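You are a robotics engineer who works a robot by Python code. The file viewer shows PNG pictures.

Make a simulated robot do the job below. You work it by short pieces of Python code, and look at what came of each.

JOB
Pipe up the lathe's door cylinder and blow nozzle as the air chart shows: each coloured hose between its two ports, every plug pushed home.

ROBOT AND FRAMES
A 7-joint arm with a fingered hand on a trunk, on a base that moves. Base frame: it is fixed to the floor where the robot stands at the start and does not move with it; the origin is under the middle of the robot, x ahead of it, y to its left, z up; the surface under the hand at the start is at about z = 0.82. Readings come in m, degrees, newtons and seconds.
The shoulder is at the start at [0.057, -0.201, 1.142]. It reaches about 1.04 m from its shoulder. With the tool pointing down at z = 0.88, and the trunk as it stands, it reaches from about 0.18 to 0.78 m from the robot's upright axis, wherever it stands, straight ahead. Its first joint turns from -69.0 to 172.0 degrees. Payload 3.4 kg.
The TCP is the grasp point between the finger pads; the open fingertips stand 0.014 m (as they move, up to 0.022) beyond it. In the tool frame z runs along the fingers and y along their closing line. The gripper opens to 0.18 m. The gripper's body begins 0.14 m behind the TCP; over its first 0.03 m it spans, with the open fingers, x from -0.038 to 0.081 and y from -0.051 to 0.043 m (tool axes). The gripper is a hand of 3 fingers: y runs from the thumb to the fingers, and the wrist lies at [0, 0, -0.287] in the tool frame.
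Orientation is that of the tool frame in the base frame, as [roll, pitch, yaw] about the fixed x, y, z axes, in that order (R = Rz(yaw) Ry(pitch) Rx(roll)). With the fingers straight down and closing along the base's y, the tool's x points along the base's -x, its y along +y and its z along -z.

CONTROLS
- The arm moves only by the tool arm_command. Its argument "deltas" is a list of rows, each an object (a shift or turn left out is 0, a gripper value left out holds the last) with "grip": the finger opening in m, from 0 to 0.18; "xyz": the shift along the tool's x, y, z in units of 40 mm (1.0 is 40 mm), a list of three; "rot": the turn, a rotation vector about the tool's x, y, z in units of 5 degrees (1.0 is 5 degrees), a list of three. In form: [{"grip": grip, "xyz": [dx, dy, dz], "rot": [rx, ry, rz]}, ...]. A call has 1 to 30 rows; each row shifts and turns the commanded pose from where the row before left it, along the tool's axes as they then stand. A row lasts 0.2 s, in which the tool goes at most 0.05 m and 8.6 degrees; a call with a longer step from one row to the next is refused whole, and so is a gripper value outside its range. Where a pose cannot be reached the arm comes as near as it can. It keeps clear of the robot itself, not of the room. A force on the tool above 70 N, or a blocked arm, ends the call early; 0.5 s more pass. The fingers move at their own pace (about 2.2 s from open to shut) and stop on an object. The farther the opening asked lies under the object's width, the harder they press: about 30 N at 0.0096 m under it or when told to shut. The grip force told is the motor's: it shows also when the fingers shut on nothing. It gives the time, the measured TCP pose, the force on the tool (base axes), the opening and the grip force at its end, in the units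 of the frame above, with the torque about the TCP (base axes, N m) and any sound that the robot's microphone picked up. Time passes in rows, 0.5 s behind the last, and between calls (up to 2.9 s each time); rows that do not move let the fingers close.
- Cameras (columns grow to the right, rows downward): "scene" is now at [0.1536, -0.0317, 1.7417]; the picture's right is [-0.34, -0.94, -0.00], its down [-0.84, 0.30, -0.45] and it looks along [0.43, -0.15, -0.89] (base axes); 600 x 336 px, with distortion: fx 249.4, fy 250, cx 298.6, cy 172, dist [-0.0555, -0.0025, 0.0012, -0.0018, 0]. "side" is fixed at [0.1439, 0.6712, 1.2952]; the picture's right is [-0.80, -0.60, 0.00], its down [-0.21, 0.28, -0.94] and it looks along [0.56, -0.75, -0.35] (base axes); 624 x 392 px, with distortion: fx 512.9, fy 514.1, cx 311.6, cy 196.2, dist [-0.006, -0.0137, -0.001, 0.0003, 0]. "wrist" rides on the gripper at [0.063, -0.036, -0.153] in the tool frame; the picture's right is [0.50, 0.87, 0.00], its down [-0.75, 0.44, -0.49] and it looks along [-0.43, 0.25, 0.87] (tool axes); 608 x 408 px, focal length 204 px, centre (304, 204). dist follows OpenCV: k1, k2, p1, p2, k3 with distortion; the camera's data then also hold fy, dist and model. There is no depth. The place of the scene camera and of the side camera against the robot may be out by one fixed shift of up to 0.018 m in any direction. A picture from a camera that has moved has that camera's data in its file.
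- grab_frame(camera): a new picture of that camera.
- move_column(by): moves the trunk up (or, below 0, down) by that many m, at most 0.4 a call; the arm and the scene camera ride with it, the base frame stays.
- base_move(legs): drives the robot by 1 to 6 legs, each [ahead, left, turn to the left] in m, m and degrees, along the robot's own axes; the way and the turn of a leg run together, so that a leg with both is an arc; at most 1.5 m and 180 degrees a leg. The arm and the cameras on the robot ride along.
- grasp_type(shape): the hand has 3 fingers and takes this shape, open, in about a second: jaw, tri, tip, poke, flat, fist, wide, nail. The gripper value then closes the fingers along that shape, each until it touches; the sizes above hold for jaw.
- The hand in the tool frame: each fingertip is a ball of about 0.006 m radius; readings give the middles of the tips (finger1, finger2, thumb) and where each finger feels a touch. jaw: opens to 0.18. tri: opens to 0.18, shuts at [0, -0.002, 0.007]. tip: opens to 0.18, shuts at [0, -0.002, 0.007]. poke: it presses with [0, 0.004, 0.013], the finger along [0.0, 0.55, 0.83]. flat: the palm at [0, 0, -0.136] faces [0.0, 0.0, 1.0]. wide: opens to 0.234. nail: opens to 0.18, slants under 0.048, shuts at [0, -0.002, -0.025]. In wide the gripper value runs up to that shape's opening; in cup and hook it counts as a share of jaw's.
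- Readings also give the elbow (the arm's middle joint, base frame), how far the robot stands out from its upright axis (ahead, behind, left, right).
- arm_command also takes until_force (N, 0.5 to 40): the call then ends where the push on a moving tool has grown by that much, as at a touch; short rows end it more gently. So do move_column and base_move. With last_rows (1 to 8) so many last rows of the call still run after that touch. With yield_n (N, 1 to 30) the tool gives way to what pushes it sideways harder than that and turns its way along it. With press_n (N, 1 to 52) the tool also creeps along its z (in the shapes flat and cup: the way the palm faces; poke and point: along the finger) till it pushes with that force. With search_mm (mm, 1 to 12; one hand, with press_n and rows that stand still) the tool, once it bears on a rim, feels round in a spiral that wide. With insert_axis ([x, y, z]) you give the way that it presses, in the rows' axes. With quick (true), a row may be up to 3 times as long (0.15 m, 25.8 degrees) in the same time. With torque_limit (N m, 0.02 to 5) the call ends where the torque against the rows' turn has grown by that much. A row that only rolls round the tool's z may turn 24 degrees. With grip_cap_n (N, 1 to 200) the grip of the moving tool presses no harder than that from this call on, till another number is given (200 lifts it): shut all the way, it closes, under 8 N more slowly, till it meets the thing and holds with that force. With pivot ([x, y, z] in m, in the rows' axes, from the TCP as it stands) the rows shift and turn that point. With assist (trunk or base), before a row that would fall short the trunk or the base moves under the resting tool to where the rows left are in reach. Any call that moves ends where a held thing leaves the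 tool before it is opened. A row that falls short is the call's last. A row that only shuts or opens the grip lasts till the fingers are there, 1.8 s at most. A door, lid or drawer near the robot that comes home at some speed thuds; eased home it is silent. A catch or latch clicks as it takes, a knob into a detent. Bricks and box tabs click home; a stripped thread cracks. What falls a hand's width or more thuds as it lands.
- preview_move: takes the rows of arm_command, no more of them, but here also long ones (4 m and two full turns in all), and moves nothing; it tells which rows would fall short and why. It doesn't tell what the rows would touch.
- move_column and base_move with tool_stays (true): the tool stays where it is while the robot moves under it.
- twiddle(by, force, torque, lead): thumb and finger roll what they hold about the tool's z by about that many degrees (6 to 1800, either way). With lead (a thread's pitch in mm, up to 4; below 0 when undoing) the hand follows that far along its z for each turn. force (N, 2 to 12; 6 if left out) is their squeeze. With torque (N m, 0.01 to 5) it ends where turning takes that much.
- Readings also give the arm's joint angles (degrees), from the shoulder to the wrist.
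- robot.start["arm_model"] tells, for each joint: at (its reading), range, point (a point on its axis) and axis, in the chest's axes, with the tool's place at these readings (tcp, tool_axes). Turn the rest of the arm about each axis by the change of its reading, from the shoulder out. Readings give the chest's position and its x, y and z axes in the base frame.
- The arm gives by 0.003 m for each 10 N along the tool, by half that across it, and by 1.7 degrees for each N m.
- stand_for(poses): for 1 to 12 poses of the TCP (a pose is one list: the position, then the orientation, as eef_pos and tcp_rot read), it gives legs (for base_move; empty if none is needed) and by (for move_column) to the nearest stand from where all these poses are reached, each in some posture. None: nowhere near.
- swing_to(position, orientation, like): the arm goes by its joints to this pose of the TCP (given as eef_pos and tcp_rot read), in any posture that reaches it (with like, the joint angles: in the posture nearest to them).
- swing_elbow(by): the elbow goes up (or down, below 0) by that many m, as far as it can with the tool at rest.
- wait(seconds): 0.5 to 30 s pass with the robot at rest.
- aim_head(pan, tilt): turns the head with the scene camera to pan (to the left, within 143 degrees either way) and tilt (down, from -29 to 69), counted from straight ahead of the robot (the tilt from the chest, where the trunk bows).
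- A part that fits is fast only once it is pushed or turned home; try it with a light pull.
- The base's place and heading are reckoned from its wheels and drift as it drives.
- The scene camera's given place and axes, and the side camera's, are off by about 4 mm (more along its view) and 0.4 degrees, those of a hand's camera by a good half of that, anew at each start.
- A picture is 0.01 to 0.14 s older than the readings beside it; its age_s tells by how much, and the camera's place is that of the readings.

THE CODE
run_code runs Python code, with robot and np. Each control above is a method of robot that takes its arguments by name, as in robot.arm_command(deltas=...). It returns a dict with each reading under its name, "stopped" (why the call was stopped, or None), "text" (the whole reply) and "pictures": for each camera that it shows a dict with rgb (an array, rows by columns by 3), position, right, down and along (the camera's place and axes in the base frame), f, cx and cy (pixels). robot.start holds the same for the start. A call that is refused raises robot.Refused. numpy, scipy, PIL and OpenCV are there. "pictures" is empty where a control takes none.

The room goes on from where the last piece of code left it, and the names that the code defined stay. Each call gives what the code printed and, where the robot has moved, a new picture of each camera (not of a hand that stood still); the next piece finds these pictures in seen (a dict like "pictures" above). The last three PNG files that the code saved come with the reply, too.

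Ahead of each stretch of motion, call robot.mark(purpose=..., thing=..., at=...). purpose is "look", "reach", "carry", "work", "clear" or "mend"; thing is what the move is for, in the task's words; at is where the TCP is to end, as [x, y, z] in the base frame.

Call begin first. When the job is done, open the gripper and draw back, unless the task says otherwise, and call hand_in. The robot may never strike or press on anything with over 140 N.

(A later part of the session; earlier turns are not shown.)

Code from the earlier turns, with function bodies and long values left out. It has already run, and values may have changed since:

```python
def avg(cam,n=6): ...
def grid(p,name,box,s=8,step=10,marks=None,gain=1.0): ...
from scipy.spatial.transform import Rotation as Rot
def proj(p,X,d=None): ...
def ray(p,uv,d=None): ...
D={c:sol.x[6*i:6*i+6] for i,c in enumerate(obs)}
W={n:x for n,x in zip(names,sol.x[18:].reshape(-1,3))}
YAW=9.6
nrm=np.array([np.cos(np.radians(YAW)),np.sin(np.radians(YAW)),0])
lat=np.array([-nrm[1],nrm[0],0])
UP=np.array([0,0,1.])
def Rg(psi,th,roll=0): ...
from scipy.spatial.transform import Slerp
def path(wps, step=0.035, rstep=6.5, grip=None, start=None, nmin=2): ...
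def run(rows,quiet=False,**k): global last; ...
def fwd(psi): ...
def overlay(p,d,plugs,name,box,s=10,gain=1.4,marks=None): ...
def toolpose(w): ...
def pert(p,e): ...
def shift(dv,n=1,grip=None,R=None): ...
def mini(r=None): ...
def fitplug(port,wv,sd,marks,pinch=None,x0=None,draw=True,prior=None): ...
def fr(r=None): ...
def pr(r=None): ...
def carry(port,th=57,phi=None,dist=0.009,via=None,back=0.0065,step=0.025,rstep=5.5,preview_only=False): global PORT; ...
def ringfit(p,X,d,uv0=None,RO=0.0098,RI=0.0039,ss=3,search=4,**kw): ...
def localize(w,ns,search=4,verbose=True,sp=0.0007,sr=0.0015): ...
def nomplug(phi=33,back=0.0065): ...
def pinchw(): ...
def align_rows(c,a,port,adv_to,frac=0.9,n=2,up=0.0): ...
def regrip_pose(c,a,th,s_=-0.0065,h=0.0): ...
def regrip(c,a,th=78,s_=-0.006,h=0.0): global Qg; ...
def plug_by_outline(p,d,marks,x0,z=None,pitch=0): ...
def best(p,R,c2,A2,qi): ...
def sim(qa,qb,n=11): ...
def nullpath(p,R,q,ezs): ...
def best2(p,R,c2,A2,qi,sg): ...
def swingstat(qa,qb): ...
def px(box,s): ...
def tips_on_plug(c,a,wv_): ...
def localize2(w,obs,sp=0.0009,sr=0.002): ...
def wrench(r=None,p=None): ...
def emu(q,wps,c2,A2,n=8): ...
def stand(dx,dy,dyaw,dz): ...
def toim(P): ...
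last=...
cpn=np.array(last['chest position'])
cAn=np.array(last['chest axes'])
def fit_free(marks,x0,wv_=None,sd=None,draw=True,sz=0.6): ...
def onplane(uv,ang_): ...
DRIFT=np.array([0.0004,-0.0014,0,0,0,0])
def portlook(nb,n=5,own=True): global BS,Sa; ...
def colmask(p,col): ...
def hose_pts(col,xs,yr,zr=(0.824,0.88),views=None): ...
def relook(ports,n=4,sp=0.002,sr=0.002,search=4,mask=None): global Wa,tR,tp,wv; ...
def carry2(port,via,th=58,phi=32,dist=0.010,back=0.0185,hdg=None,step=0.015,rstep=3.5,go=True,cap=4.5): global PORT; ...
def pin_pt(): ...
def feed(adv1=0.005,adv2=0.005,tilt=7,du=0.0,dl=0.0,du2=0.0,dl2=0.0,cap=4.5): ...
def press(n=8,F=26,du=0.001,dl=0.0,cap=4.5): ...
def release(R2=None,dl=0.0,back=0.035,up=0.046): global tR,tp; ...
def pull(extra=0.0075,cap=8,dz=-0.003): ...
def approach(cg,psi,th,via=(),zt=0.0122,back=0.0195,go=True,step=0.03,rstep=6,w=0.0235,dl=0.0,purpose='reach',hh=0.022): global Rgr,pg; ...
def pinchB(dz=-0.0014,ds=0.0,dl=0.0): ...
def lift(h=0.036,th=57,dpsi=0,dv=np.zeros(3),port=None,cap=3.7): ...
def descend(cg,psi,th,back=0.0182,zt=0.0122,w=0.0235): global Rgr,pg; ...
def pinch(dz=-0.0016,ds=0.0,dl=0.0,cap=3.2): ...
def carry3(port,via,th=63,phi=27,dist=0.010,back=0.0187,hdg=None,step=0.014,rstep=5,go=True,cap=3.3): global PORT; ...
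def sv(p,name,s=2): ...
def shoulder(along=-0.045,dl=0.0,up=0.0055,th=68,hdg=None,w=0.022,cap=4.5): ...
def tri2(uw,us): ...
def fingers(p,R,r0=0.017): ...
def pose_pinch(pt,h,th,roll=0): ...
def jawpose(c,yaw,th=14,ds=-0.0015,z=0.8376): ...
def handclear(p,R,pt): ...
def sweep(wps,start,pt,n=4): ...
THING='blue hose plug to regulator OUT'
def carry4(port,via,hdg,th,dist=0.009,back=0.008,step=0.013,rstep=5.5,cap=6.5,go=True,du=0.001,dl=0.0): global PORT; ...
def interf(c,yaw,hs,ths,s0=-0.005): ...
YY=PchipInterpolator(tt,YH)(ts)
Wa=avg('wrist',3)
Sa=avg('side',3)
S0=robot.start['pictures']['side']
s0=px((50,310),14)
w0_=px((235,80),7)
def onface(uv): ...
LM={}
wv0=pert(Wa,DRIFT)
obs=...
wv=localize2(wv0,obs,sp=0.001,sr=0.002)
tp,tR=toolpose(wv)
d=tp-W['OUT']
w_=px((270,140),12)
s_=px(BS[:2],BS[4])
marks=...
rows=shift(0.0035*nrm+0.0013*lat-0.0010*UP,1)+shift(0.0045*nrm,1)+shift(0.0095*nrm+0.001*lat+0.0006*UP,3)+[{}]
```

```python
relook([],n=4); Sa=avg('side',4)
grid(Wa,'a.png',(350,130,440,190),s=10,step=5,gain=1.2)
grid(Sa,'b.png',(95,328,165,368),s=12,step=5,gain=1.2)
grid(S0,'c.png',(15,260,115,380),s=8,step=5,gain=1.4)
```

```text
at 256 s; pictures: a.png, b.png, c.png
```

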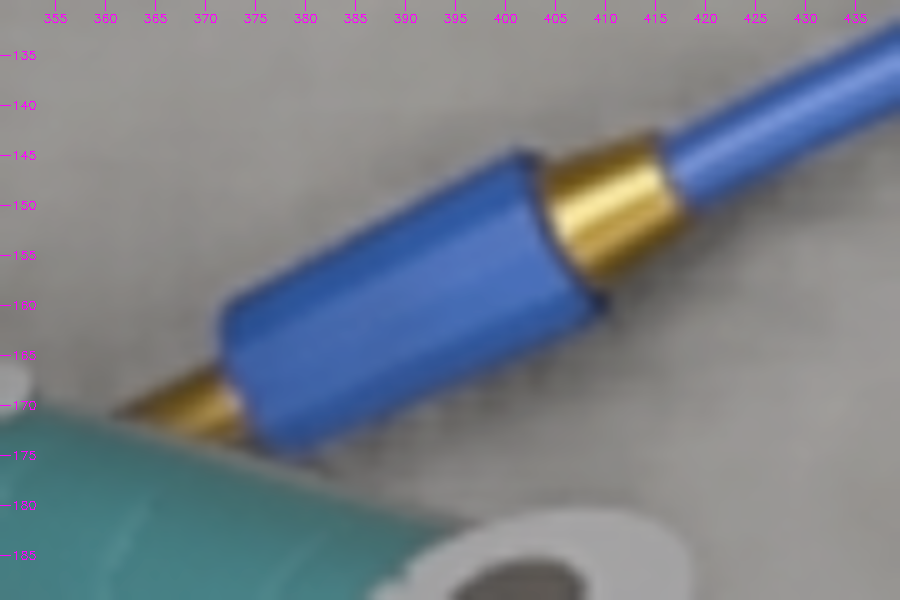

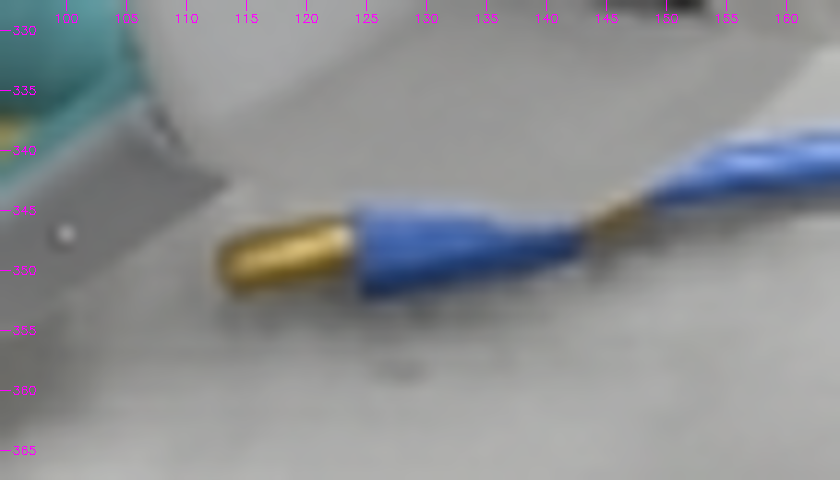

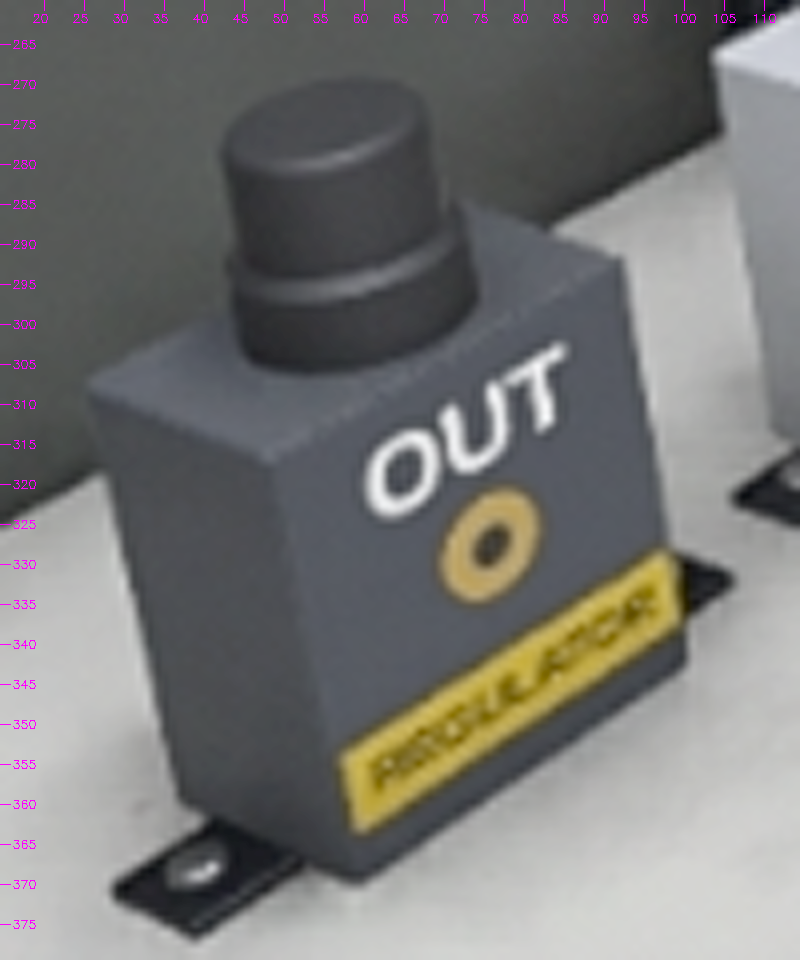

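```python
s0=px((15,260),8)
for uv in [(622,258),(275,458)]:
    d=onface(s0(*uv))-W['OUT']; print('top corner',round(d@lat*1000,1),round(d[2]*1000,1))
w_=px((350,130),10); s_=px((95,328),12)
wv=pert(Wa,DRIFT+np.array([-0.0012,-0.0009,-0.0013,-0.0008,0.0015,-0.0004])); tp,tR=toolpose(wv)
marks=[('w','pin',w_(190,374)),('w','body',w_(245,292)),('w','body',w_(500,155)),('w','body',w_(330,450)),('w','body',w_(580,327)),('w','fer',w_(640,135)),('w','pt',w_(682,176),-20),
('s','pt',s_(222,266),28),('s','body',s_(375,298)),('s','body',s_(560,264)),('s','pin',s_(290,226)),('s','pin',s_(300,286))]
c,a,yaw,pit=fit_free(marks,[730,320,829,56,0]); cb2,yb2=c.copy(),yaw; cb2[2]=0.8283
def Rj_(yaw,al,thj,side=1):
    # side=1: thumb on the plug's right; al: wrist leaning back along the plug
    l=np.cross(UP,fwd(yaw)); return Rot.from_rotvec(-l*np.radians(al)).as_matrix()@Rg(yaw-90*side,thj)
def jpose(c,yaw,al,thj,s=-0.010,side=1,up=0.0):
    R=Rj_(yaw,al,thj,side); return c+s*fwd(yaw)+up*UP-R@np.array([0,-0.003,0.007]),R
for side in (1,-1):
    pj,Rj=jpose(cb2,yb2,20,-6,side=side,up=0.002); print('side',side,'z axis',Rj[:,2].round(2))
    print(' yellow clearance',[[round(np.linalg.norm(F[:,None]-YY[None],axis=2).min()*1000-10) for F in fingers(pj,Rj,r0)] for r0 in (0.013,0.022)])
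    for thp in (-6,-20*side):
        po,Ro=jpose(W['OUT']-0.035*nrm,YAW-5,20,thp,side=side)
        ph,Rh=jpose(W['OUT']-0.013*nrm,YAW-5,35,thp,side=side)
        mid=(tp-0.03*nrm+0.01*UP,tR)
        o=emu(np.array(last['joint angles']),[mid,(pj+0.03*UP,Rj),(pj,Rj),(po,Ro),(ph,Rh)],cpn,cAn,n=6)
        for k in o[11::6]: print('  ',thp,k[0].round(),np.round(k[1],4),k[2][3].round(2))
```

```text
top corner -35.5 40.0
top corner 36.2 39.0
centre,yaw,pitch [725.  318.  828.4  57.8   0. ] res [-1.8  0.   0.5  0.9  1.1  1.3 -0.4 -1.  -1.8  0.5  3.4 -0.2  1.2  0.4  0.2  1. ]
side 1 z axis [ 0.09  0.34 -0.93]
 yellow clearance [[40, 83, 17], [39, 90, 14]]
   -6 [  98.   13.  -62.   68. -102.   91.   92.] 0.0 [ 0.55 -0.1   1.01]
   -6 [  95.   14.  -63.   69. -104.   89.   92.] 0.0 [ 0.55 -0.1   0.99]
   -6 [ 104.   -1.  -66.   61. -119.   96.  150.] 0.0 [0.54 0.   1.05]
   -6 [ 103.    2.  -71.   73. -130.   91.  158.] 0.0 [ 0.55 -0.02  1.04]
   -20 [  98.   13.  -62.   68. -102.   91.   92.] 0.0 [ 0.55 -0.1   1.01]
   -20 [  95.   14.  -63.   69. -104.   89.   92.] 0.0 [ 0.55 -0.1   0.99]
   -20 [  97.    8.  -60.   72. -116.   87.  149.] 0.0 [ 0.55 -0.06  1.  ]
   -20 [  96.   11.  -65.   82. -128.   80.  153.] 0.0 [ 0.55 -0.08  1.  ]
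side -1 z axis [ 0.27  0.23 -0.93]
 yellow clearance [[67, 9, 79], [69, 4, 84]]
   -6 [118.  15. -94.  74. -88.  74. -77.] 0.0002 [ 0.55 -0.1   1.12]
   -6 [116.  15. -95.  75. -90.  72. -76.] 0.0 [ 0.55 -0.11  1.11]
   -6 [121.  -9. -99.  47. -91.  88. -28.] 0.0001 [0.51 0.05 1.14]
   -6 [ 124.   -8. -104.   60. -101.   81.  -14.] 0.0 [0.51 0.04 1.16]
   20 [118.  15. -94.  74. -88.  74. -77.] 0.0002 [ 0.55 -0.1   1.12]
   20 [116.  15. -95.  75. -90.  72. -76.] 0.0 [ 0.55 -0.11  1.11]
   20 [116.  12. -92.  71. -89.  67. -27.] 0.0001 [ 0.55 -0.08  1.11]
   20 [ 118.   13.  -96.   81. -105.   60.  -16.] 0.0 [ 0.55 -0.09  1.13]
at 256 s; pictures: a.png, b.png
```

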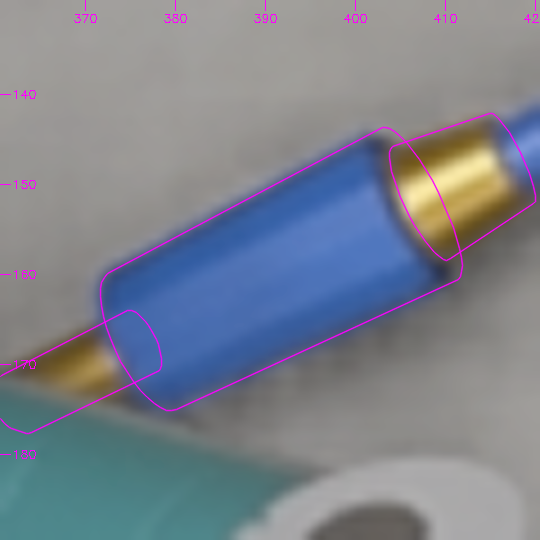

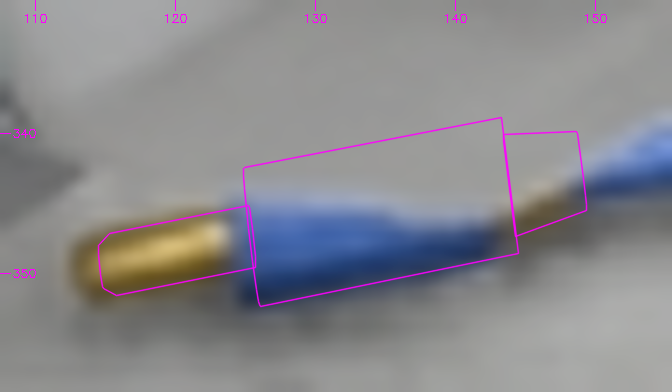

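```python
def jpose(c,yaw,al,thj,s=-0.0175,yc=-0.005,up=0.0):
    R=Rj_(yaw,al,thj,1); return c+s*fwd(yaw)+up*UP-R@np.array([0,yc,0.007]),R
cb2=cb2+0.0012*fwd(yb2)
pj,Rj=jpose(cb2,yb2,10,-3); pj[2]=0.8384; print(pj,(Rj[2]@np.array([[21,12,7],[-21,12,7],[0,-24,7],[7,5,6],[-11,7.5,6],[0,-15,6]]).T).round(1))
print('yellow clearance',[[round(np.linalg.norm(F[:,None]-YY[None],axis=2).min()*1000-10) for F in fingers(pj,Rj,r0)] for r0 in (0.013,0.024)])
sl=Slerp([0,1],Rot.from_matrix([tR,Rj]))
wps=[(tp-0.022*nrm-0.008*lat+0.002*UP,sl(0.15).as_matrix()),(np.array([0.708,0.325,0.876]),sl(0.7).as_matrix()),(pj+0.024*UP-0.003*nrm,Rj),(pj+0.011*UP,Rj)]
rows=path(wps,step=0.016,rstep=7.3,start=(tp,tR)); rows[1]['grip']=0.037
t=robot.preview_move(deltas=rows)['text']; print(len(rows),t)
if t.startswith('every'):
    robot.mark(purpose='mend',thing=THING,at=[float(v) for v in pj])
    run(rows,quiet=True,grip_cap_n=4); mini(); print(last['joint angles'])
    relook(['OUT'],n=3); Sa=avg('side',3); print(tp,wps[-1][0])
    u=proj(wv,cb2,D['wrist'])[0]; overlay(wv,D['wrist'],[(cb2,fwd(yb2))],'a.png',(u[0]-40,u[1]-55,u[0]+60,u[1]+35),s=9,gain=1.3); print(u)
    u=proj(Sa,cb2,D['side'])[0]; overlay(Sa,D['side'],[(cb2,fwd(yb2))],'b.png',(u[0]-30,u[1]-50,u[0]+50,u[1]+15),s=10,gain=1.3); print(u)
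```

```text
[0.7117 0.3056 0.8384] [-9.9 -2.6 -8.1 -6.9 -3.6 -6.7]
yellow clearance [[47, 81, 24], [46, 90, 20]]
11 every row is in reach
fingertips at the last pose, as now bent (base frame): [[0.706, 0.307, 0.843], [0.712, 0.316, 0.845], [0.718, 0.307, 0.843]]
258.9 w 0.0376 F 0.0 ft [0.1, -1.3, 1.3] tips [[20.6, 13.4, 7.2], [-21.3, 12.4, 6.8], [0.1, -25.1, 7.2]] touch None None
[100.6, 6.8, -64.7, 60.3, -104.8, 98.5, 92.3]
OUT [1.1 0.6] 5.7; pert [ 0.0003 -0.0006 -0.0007 -0.0007  0.0001 -0.0004] res [-0.1 -0.2]
[0.7134 0.3083 0.848 ] [0.7117 0.3056 0.8494]
[291.1806 186.7797]
[133.909  345.7802]
at 259 s; pictures: scene, wrist, side, a.png, b.png
```

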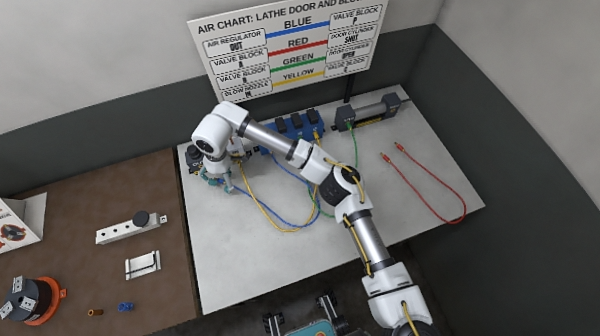

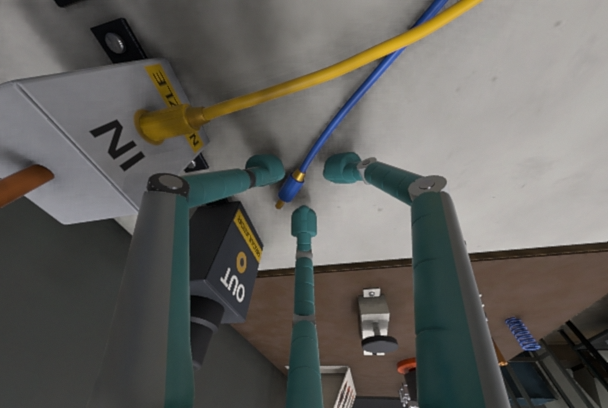

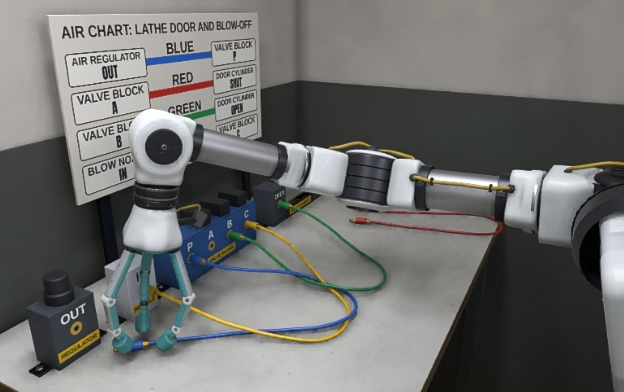

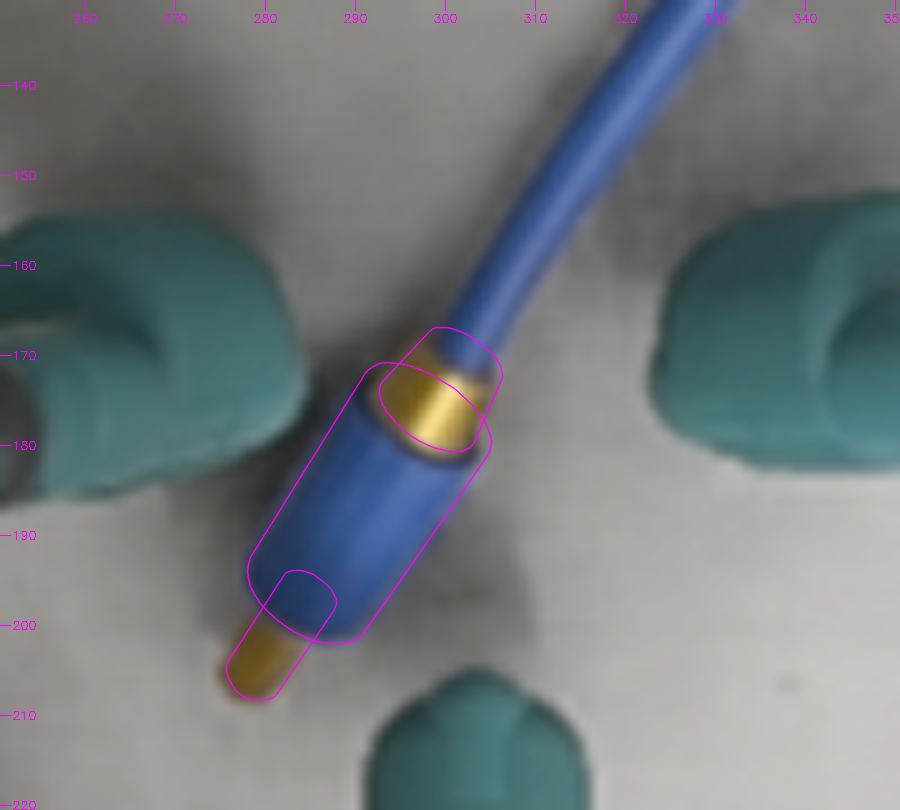

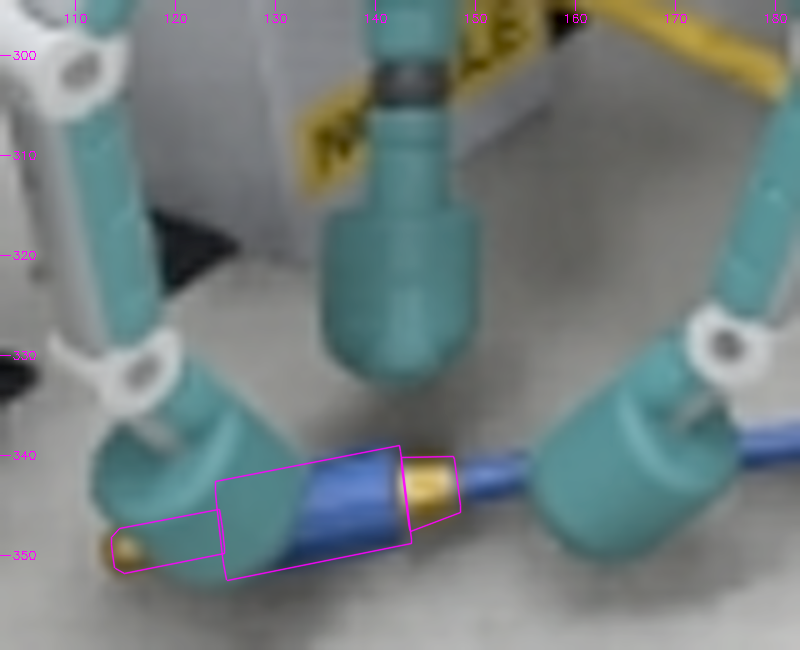

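```python
pj2=pj+0.0005*fwd(yb2)
rows=path([(pj2,Rj)],step=0.007,start=(tp,tR))+shift(-0.0012*UP,1,grip=0.024,R=Rj)+shift(-0.0015*UP,1,grip=0.015,R=Rj)+[{'grip':0.002},{},{}]
run(rows,quiet=True,grip_cap_n=5); mini(); print(last.get('mean force'),last['eef_pos'])
relook(['OUT'],n=2); grid(Wa,'a.png',(260,135,350,220),s=9,step=5,gain=1.5); print(tp)
Sa=avg('side',2); grid(Sa,'b.png',(104,305,184,365),s=10,step=5,gain=1.3)
T_=tips_on_plug(cb2,fwd(yb2),wv)
```

```text
261.6 w 0.0075 F 3.4 ft [0.0, 0.0, -0.2] tips [[0.5, 2.4, 8.5], [-8.2, 6.0, 6.1], [0.7, -13.1, 6.7]] touch [None, None, [-0.0021, -0.0082, 0.0094]] None
[-0.27, -0.28, 0.24] [0.7117, 0.3072, 0.8371]
OUT [ 3.5 -1. ] 6.6; pert [ 0.0014 -0.0008 -0.0004 -0.0006 -0.0005 -0.0011] res [-0.2 -0.2]
[0.7111 0.3048 0.8363]
tips on plug (s,left,up) [[-18.9, 7.6, -0.4], [-10.7, 11.1, 3.7], [-19.2, -7.9, 0.5]]
at 262 s; pictures: scene, wrist, side, a.png, b.png
```

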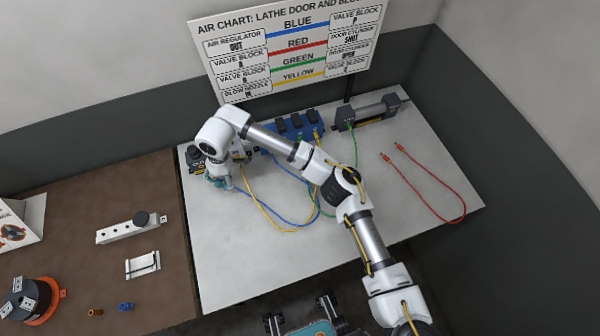

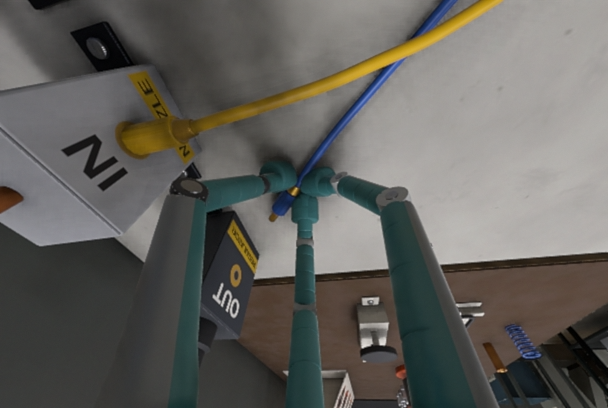

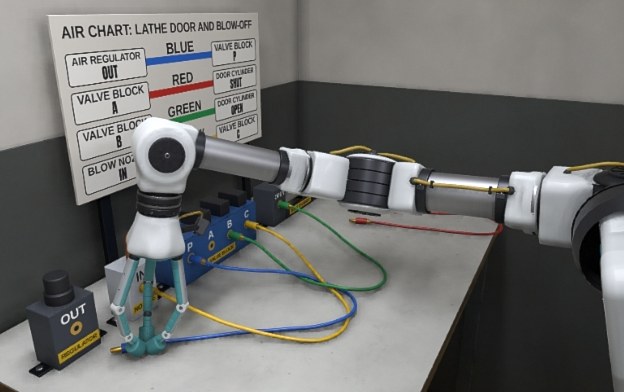

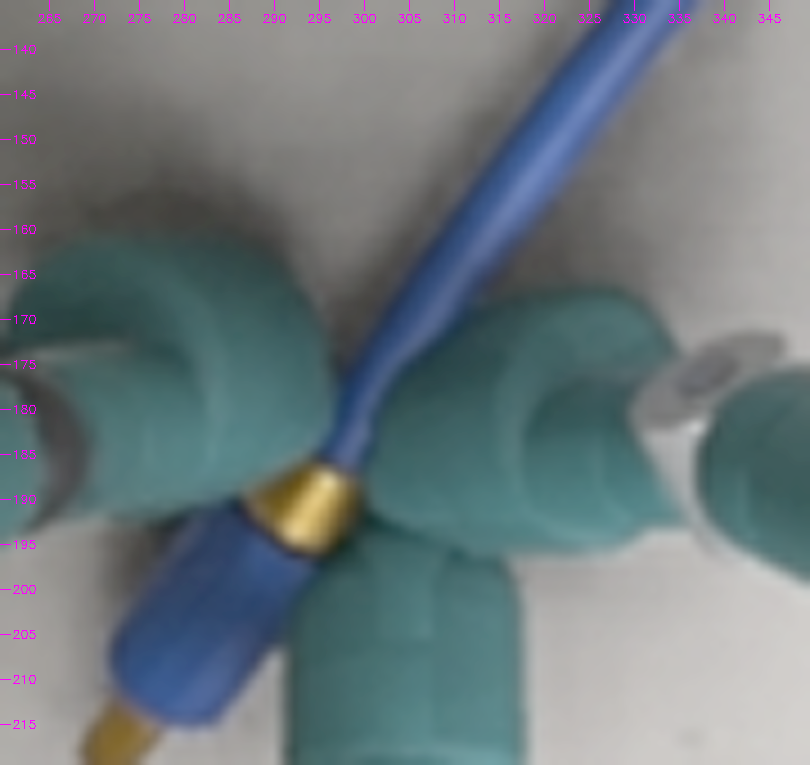

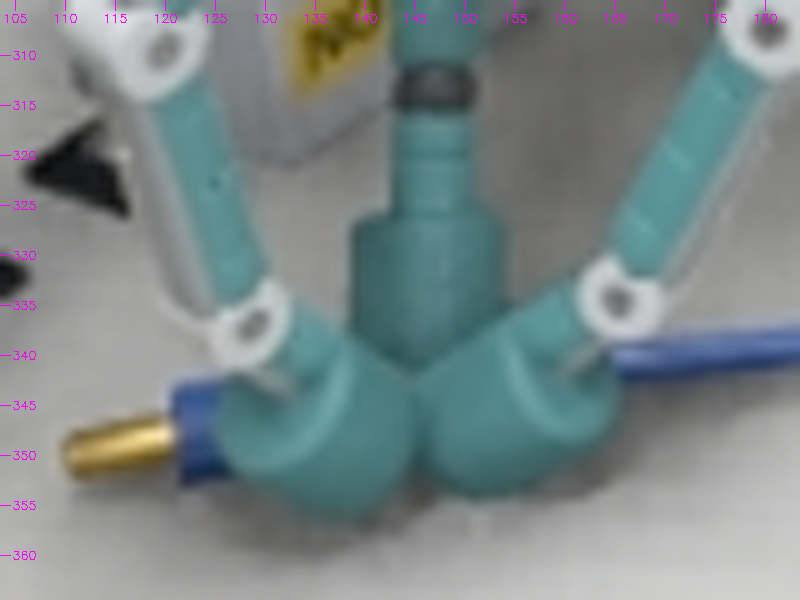

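```python
run([{},{}],quiet=True,grip_cap_n=7); mini(); print(last.get('mean force'),last['eef_pos'])
relook(['OUT'],n=2); grid(Wa,'a.png',(260,150,340,230),s=11,step=5,gain=1.7); print(tp)
Sa=avg('side',2); grid(Sa,'b.png',(104,305,184,365),s=10,step=5,gain=1.3)
```

```text
262.1 w 0.0065 F 5.8 ft [0.7, -0.6, -0.1] tips [[0.7, 2.1, 8.9], [-6.8, 5.0, 5.6], [0.7, -13.1, 6.7]] touch [None, None, [-0.0023, -0.0095, 0.0092]] None
[-0.46, -0.49, 0.03] [0.7116, 0.3072, 0.8371]
OUT [ 3.5 -1. ] 6.2; pert [ 0.0013 -0.0008 -0.0004 -0.0006 -0.0005 -0.0011] res [-0.2 -0.2]
[0.711  0.3048 0.8363]
at 262 s; pictures: scene, wrist, side, a.png, b.png
```

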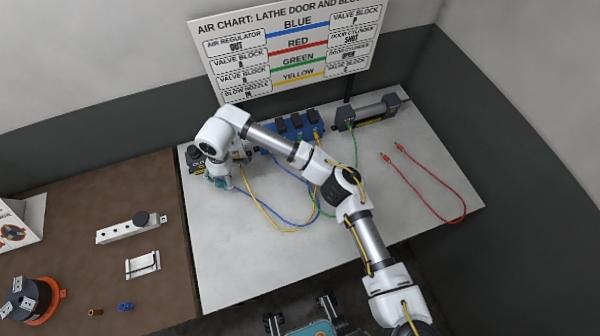

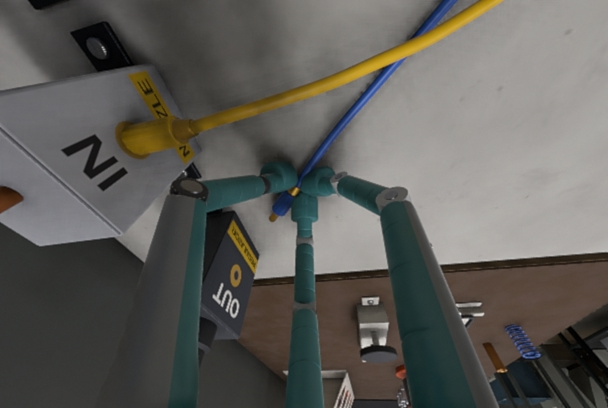

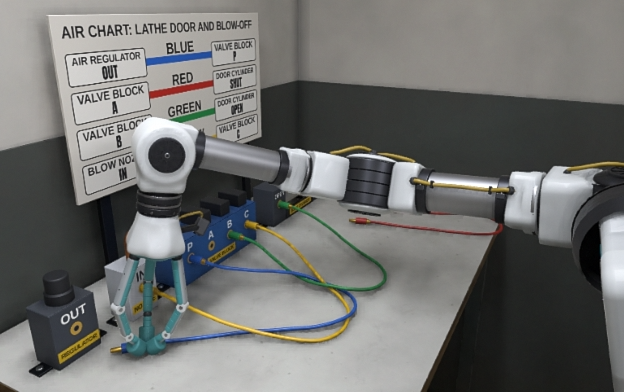

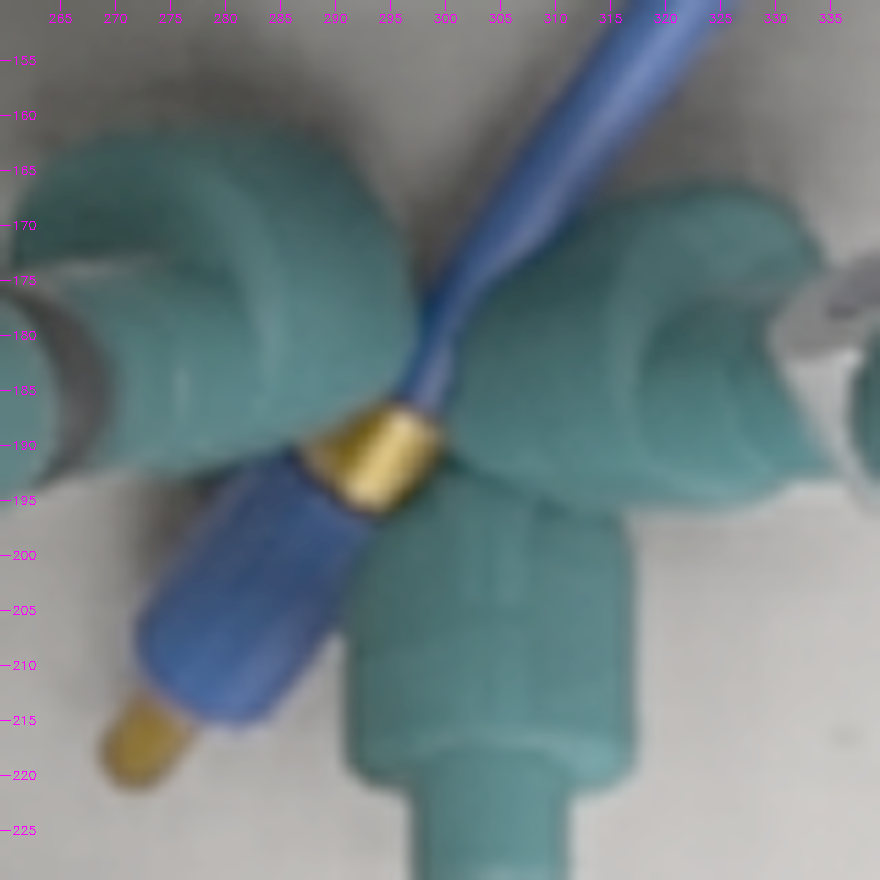

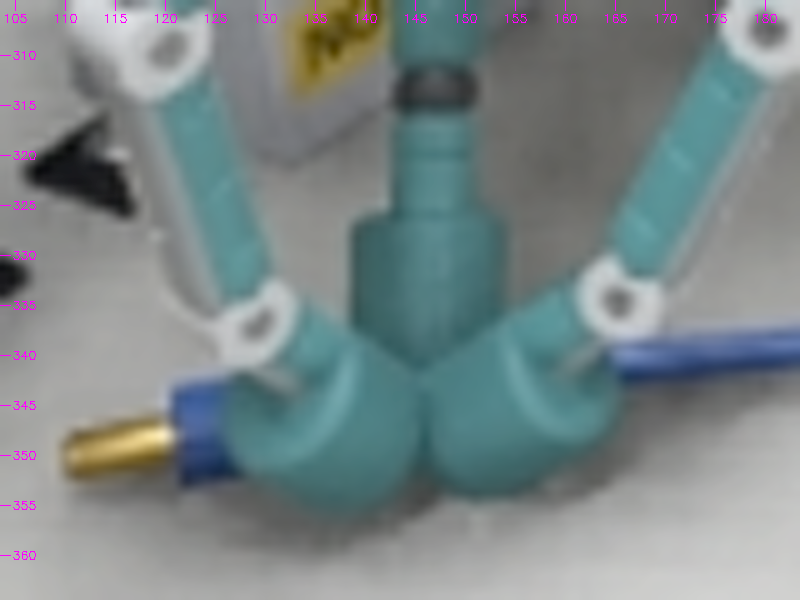

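```python
def hold_pose(pt,yaw,al,thj,off=np.array([0,-0.005,0.007])):
    R=Rj_(yaw,al,thj,1); return np.array(pt)-R@off,R
g0=tp+tR@np.array([0,-0.005,0.007]); print(g0)
wps=[(tp+0.006*UP,tR),hold_pose((0.708,0.335,0.839),45,10,-3),hold_pose((0.705,0.358,0.842),28,10,-4)]
rows=path(wps,step=0.012,rstep=5.5,start=(tp,tR))
t=robot.preview_move(deltas=rows)['text']; print(len(rows),t)
if t.startswith('every'):
    robot.mark(purpose='carry',thing=THING,at=[float(v) for v in W['OUT']-0.055*nrm+0.007*UP])
    run(rows,quiet=True,grip_cap_n=8); mini(); print(last['joint angles'])
    relook(['OUT'],n=2); grid(Wa,'a.png',(255,150,340,235),s=10,step=5,gain=1.7); print(tp)
    Sa=avg('side',2); grid(Sa,'b.png',(74,310,154,380),s=10,step=5,gain=1.3)
```

```text
[0.7156 0.3034 0.8291]
8 every row is in reach
fingertips at the last pose, as now bent (base frame): [[0.7, 0.366, 0.842], [0.705, 0.372, 0.846], [0.708, 0.353, 0.842]]
264.3 w 0.0083 F 6.0 ft [0.6, 0.3, -0.2] tips [[0.8, 1.7, 7.1], [-6.8, 5.0, 5.6], [0.7, -13.1, 6.7]] touch [None, None, [-0.0034, -0.0088, 0.0081]] None
[102.0, -0.8, -65.7, 56.5, -109.8, 97.5, 124.9]
OUT [1.1 0.9] 4.8; pert [ 0.0001 -0.0009 -0.0007 -0.0007  0.0003 -0.0005] res [-0.1 -0.2]
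[0.7011 0.3611 0.8496]
at 264 s; pictures: scene, wrist, side, a.png, b.png
```

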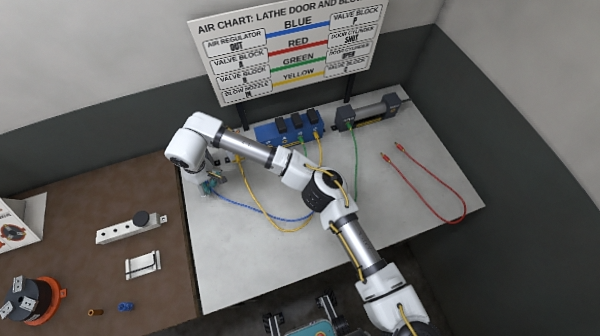

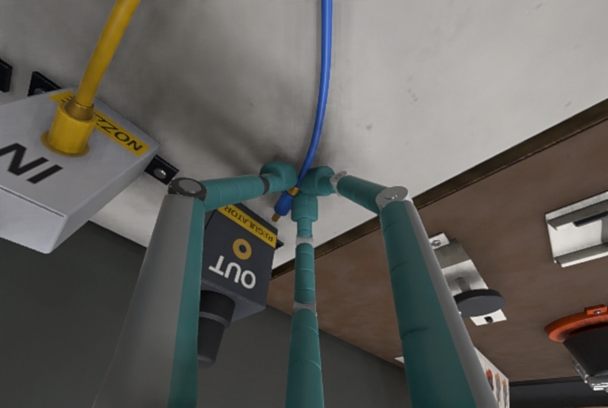

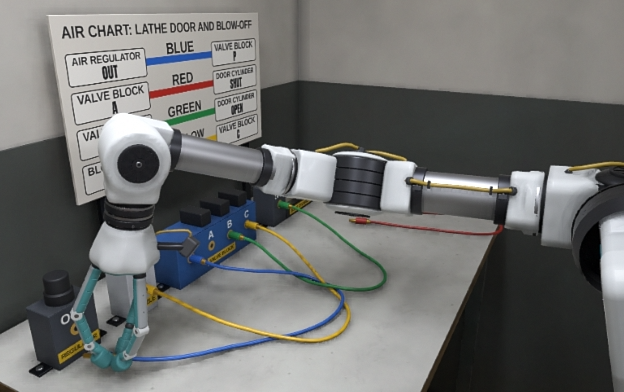

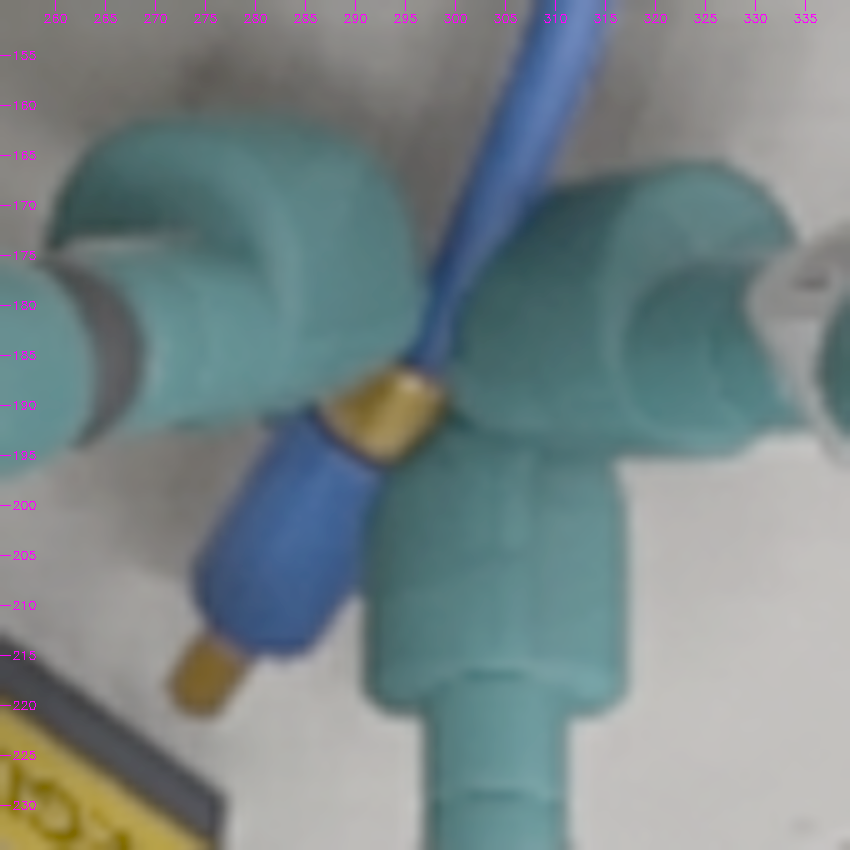

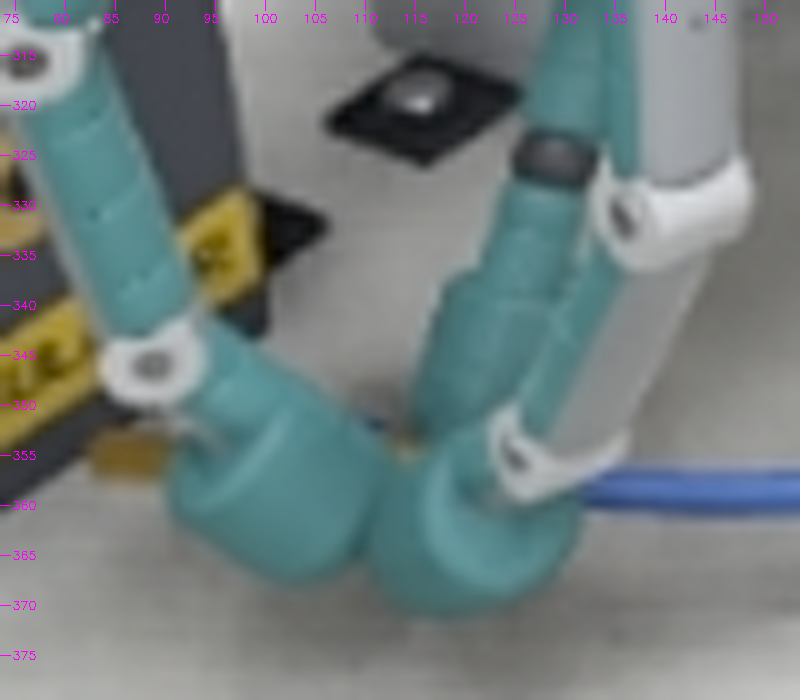

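```python
w_=px((255,150),10); s_=px((74,310),10)
marks=[('w','pin',w_(168,685),0.4),('w','pin',w_(205,718),0.4),('w','pin',w_(240,682),0.4),('w','pin',w_(188,652),0.4),('w','body',w_(195,570),0.4),('w','body',w_(255,460),0.4),('w','body',w_(320,645),0.4),('w','body',w_(350,600),0.4),
('w','fer',w_(420,437),0.4),('w','fer',w_(360,382),0.6),('w','pt',w_(425,372),-20,1.0),
('s','pin',s_(92,455),0.4),('s','pin',s_(130,432),0.4),('s','pin',s_(130,479),0.4),('s','body',s_(375,415),0.7)]
x,c,a=fitplug('OUT',wv,Sa,marks,pinch=None,x0=[-28,10,-28,20,0])
tip_t=tR.T@(c+0.028*a-tp); a_t=tR.T@a; print('tip in tool',(tip_t*1000).round(1),'axis',a_t.round(3)); T_=tips_on_plug(c,a,wv)
```

```text
tip along,left,up [mm], yaw,pitch [-23.6  10.9 -29.8  18.1   3.2] +- [0.4 0.2 0.4 0.6 0.9] res [ 1.2  0.2 -0.   0.2 -1.1 -0.7 -0.   0.3  0.3 -0.8 -1.1 -2.8  1.  -3.3  1.4 -0.8  0.2  3.5]
tip in tool [-49.8  -4.5  18. ] axis [-0.993 -0.014  0.119]
tips on plug (s,left,up) [[-23.6, 5.1, 5.2], [-16.3, 8.4, 7.9], [-23.3, -9.7, 4.6]]
at 264 s; pictures: a.png, b.png
```

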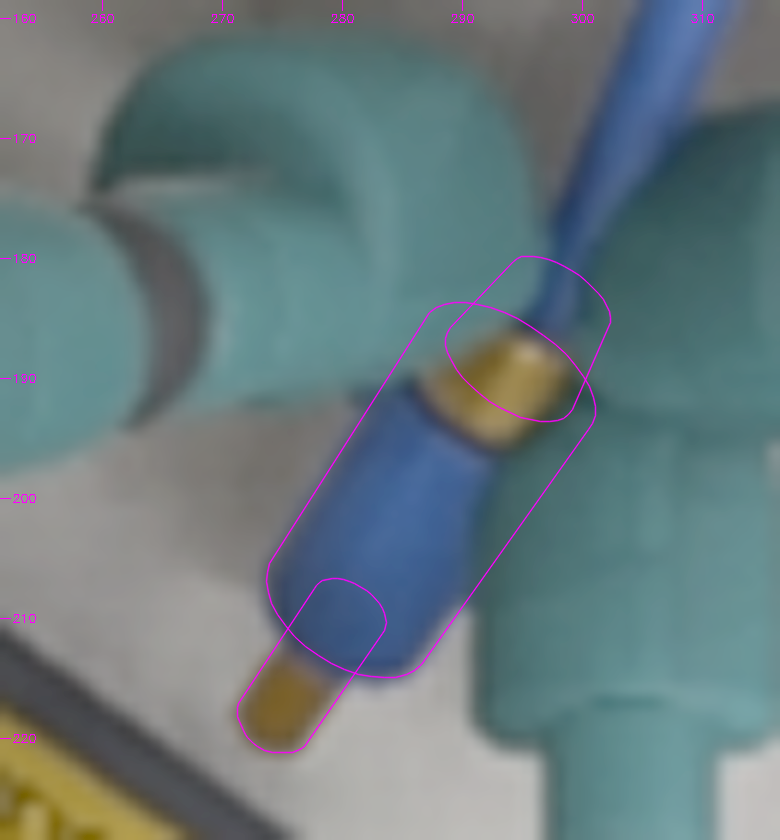

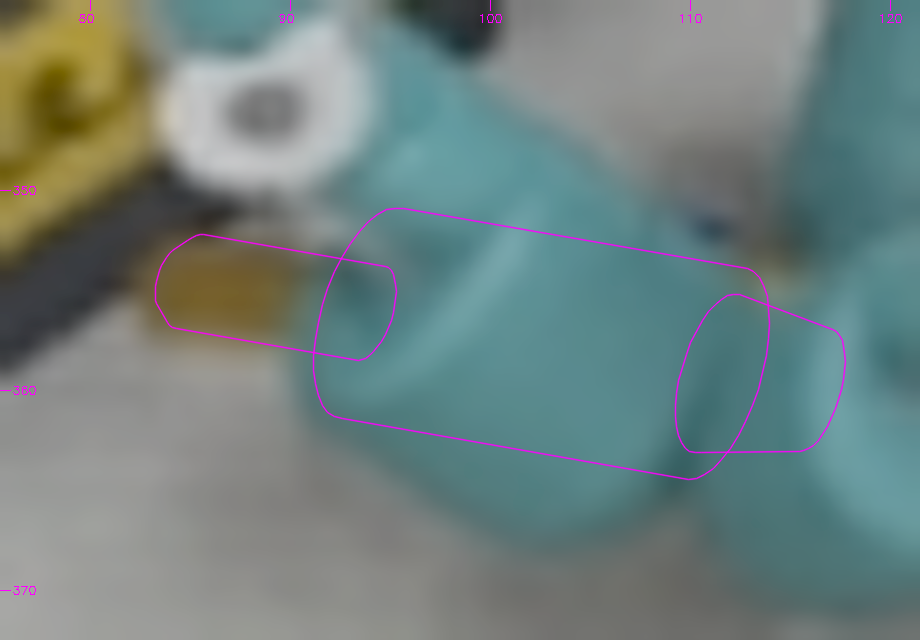

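```python
marks=[('w','pin',w_(168,685),0.4),('w','pin',w_(205,718),0.4),('w','pin',w_(240,682),0.4),('w','pin',w_(188,652),0.4),('w','body',w_(195,570),0.4),('w','body',w_(255,460),0.4),('w','body',w_(320,645),0.4),('w','body',w_(350,600),0.4),('w','body',w_(275,656),0.4),
('w','fer',w_(420,437),0.5),('w','fer',w_(372,462),0.4),('w','fer',w_(338,437),0.4),
('s','pin',s_(92,455),0.4),('s','pin',s_(130,432),0.4),('s','pin',s_(130,479),0.4),('s','body',s_(372,413),0.7),('s','fer',s_(405,438),0.8)]
x,c,a=fitplug('OUT',wv,Sa,marks,pinch=None,x0=[-24,10,-30,18,-5])
tip_t=tR.T@(c+0.028*a-tp); a_t=tR.T@a; print('tip in tool',(tip_t*1000).round(1),'axis',a_t.round(3)); T_=tips_on_plug(c,a,wv)
```

```text
tip along,left,up [mm], yaw,pitch [-23.2  11.5 -30.7  20.9  -2.6] +- [0.3 0.2 0.4 0.5 0.7] res [ 1.4 -0.2  0.3  0.1 -1.2 -0.6 -1.8 -1.1  0.1 -0.  -1.3 -2.2  0.6 -0.3  0.5  0.3 -0.7  0.4 -0.4]
tip in tool [-50.2  -4.2  19.1] axis [-0.975  0.028  0.221]
tips on plug (s,left,up) [[-24.2, 7.3, 0.9], [-17.0, 10.2, 4.2], [-24.6, -7.5, 0.3]]
at 264 s; pictures: a.png, b.png
```

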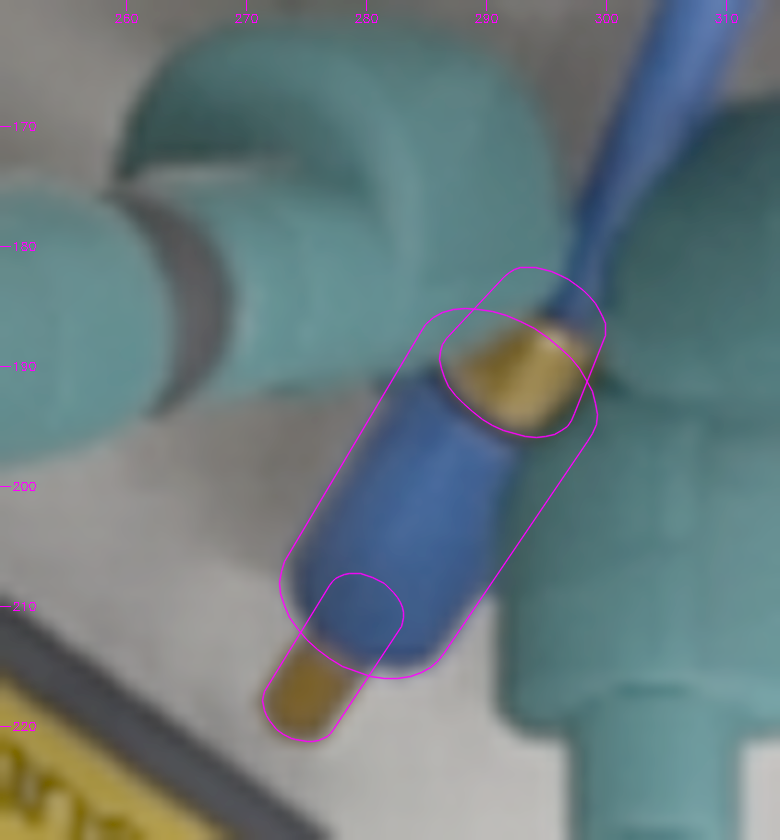

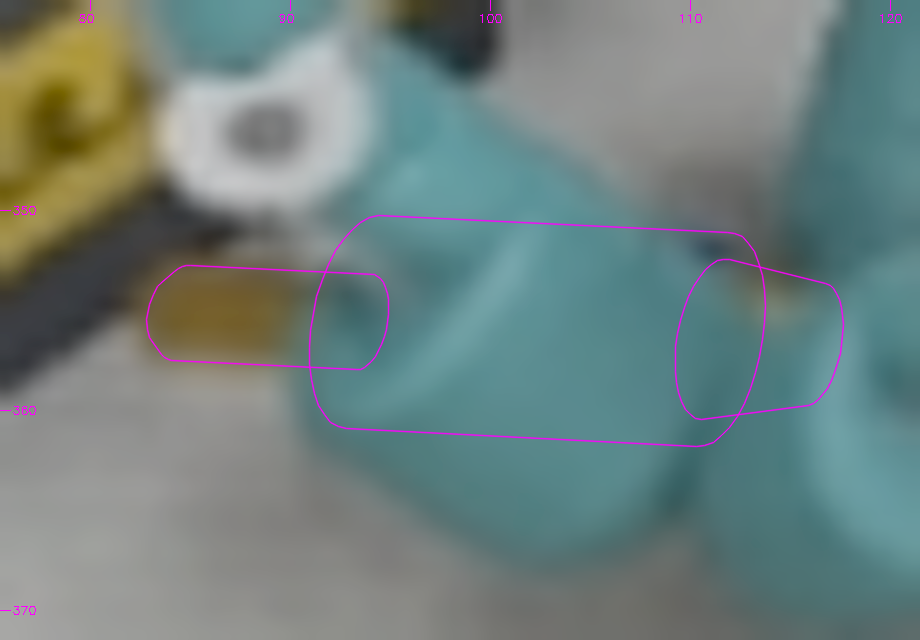

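```python
def aim(port,dist,yaw=0,pit=0,roll=0,dl=0,du=0):
    a_now=tR@a_t; a2=np.cos(np.radians(pit))*fwd(YAW+yaw)+np.sin(np.radians(pit))*UP
    def frame(a): l=np.cross(UP,a); l/=np.linalg.norm(l); return np.stack([a,l,np.cross(a,l)],1)
    Q=Rot.from_rotvec(a2*np.radians(roll)).as_matrix()@frame(a2)@frame(a_now).T; R2=Q@tR
    return W[port]-dist*nrm+dl*lat+du*UP-R2@tip_t,R2
p2,R2=aim('OUT',0.008,yaw=-1,pit=0)
pm,Rm=aim('OUT',0.017,yaw=5,pit=-0.5,du=-0.005,dl=0.002)
rows=path([(pm,Rm),(p2,R2)],step=0.010,rstep=5,start=(tp,tR))
t=robot.preview_move(deltas=rows)['text']; print(len(rows),p2,t)
if t.startswith('every'):
    robot.mark(purpose='carry',thing=THING,at=[float(v) for v in p2])
    run(rows,quiet=True,grip_cap_n=8); mini(); print(last['joint angles'])
    relook(['OUT'],n=3); grid(Wa,'b.png',(250,175,315,245),s=12,step=5,gain=1.7); print(tp)
    Sa=avg('side',3); grid(Sa,'a.png',(60,305,130,360),s=12,step=5,gain=1.3)
```

```text
6 [0.7128 0.3718 0.8779] every row is in reach
fingertips at the last pose, as now bent (base frame): [[0.713, 0.377, 0.872], [0.72, 0.38, 0.875], [0.716, 0.362, 0.871]]
266.0 w 0.0084 F 5.6 ft [-0.1, -1.8, -0.2] tips [[2.2, 2.4, 6.2], [-6.8, 5.0, 5.6], [0.7, -13.1, 6.7]] touch [None, None, [-0.0029, -0.0091, 0.0076]] None
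[105.7, -4.4, -65.9, 53.1, -113.7, 99.1, 146.3]
OUT [0.3 2.5] 8.9; pert [-0.0009 -0.0006 -0.0012 -0.0006  0.0012 -0.0001] res [ 0.  -0.3]
[0.7125 0.3715 0.8779]
at 266 s; pictures: scene, wrist, side, b.png, a.png
```

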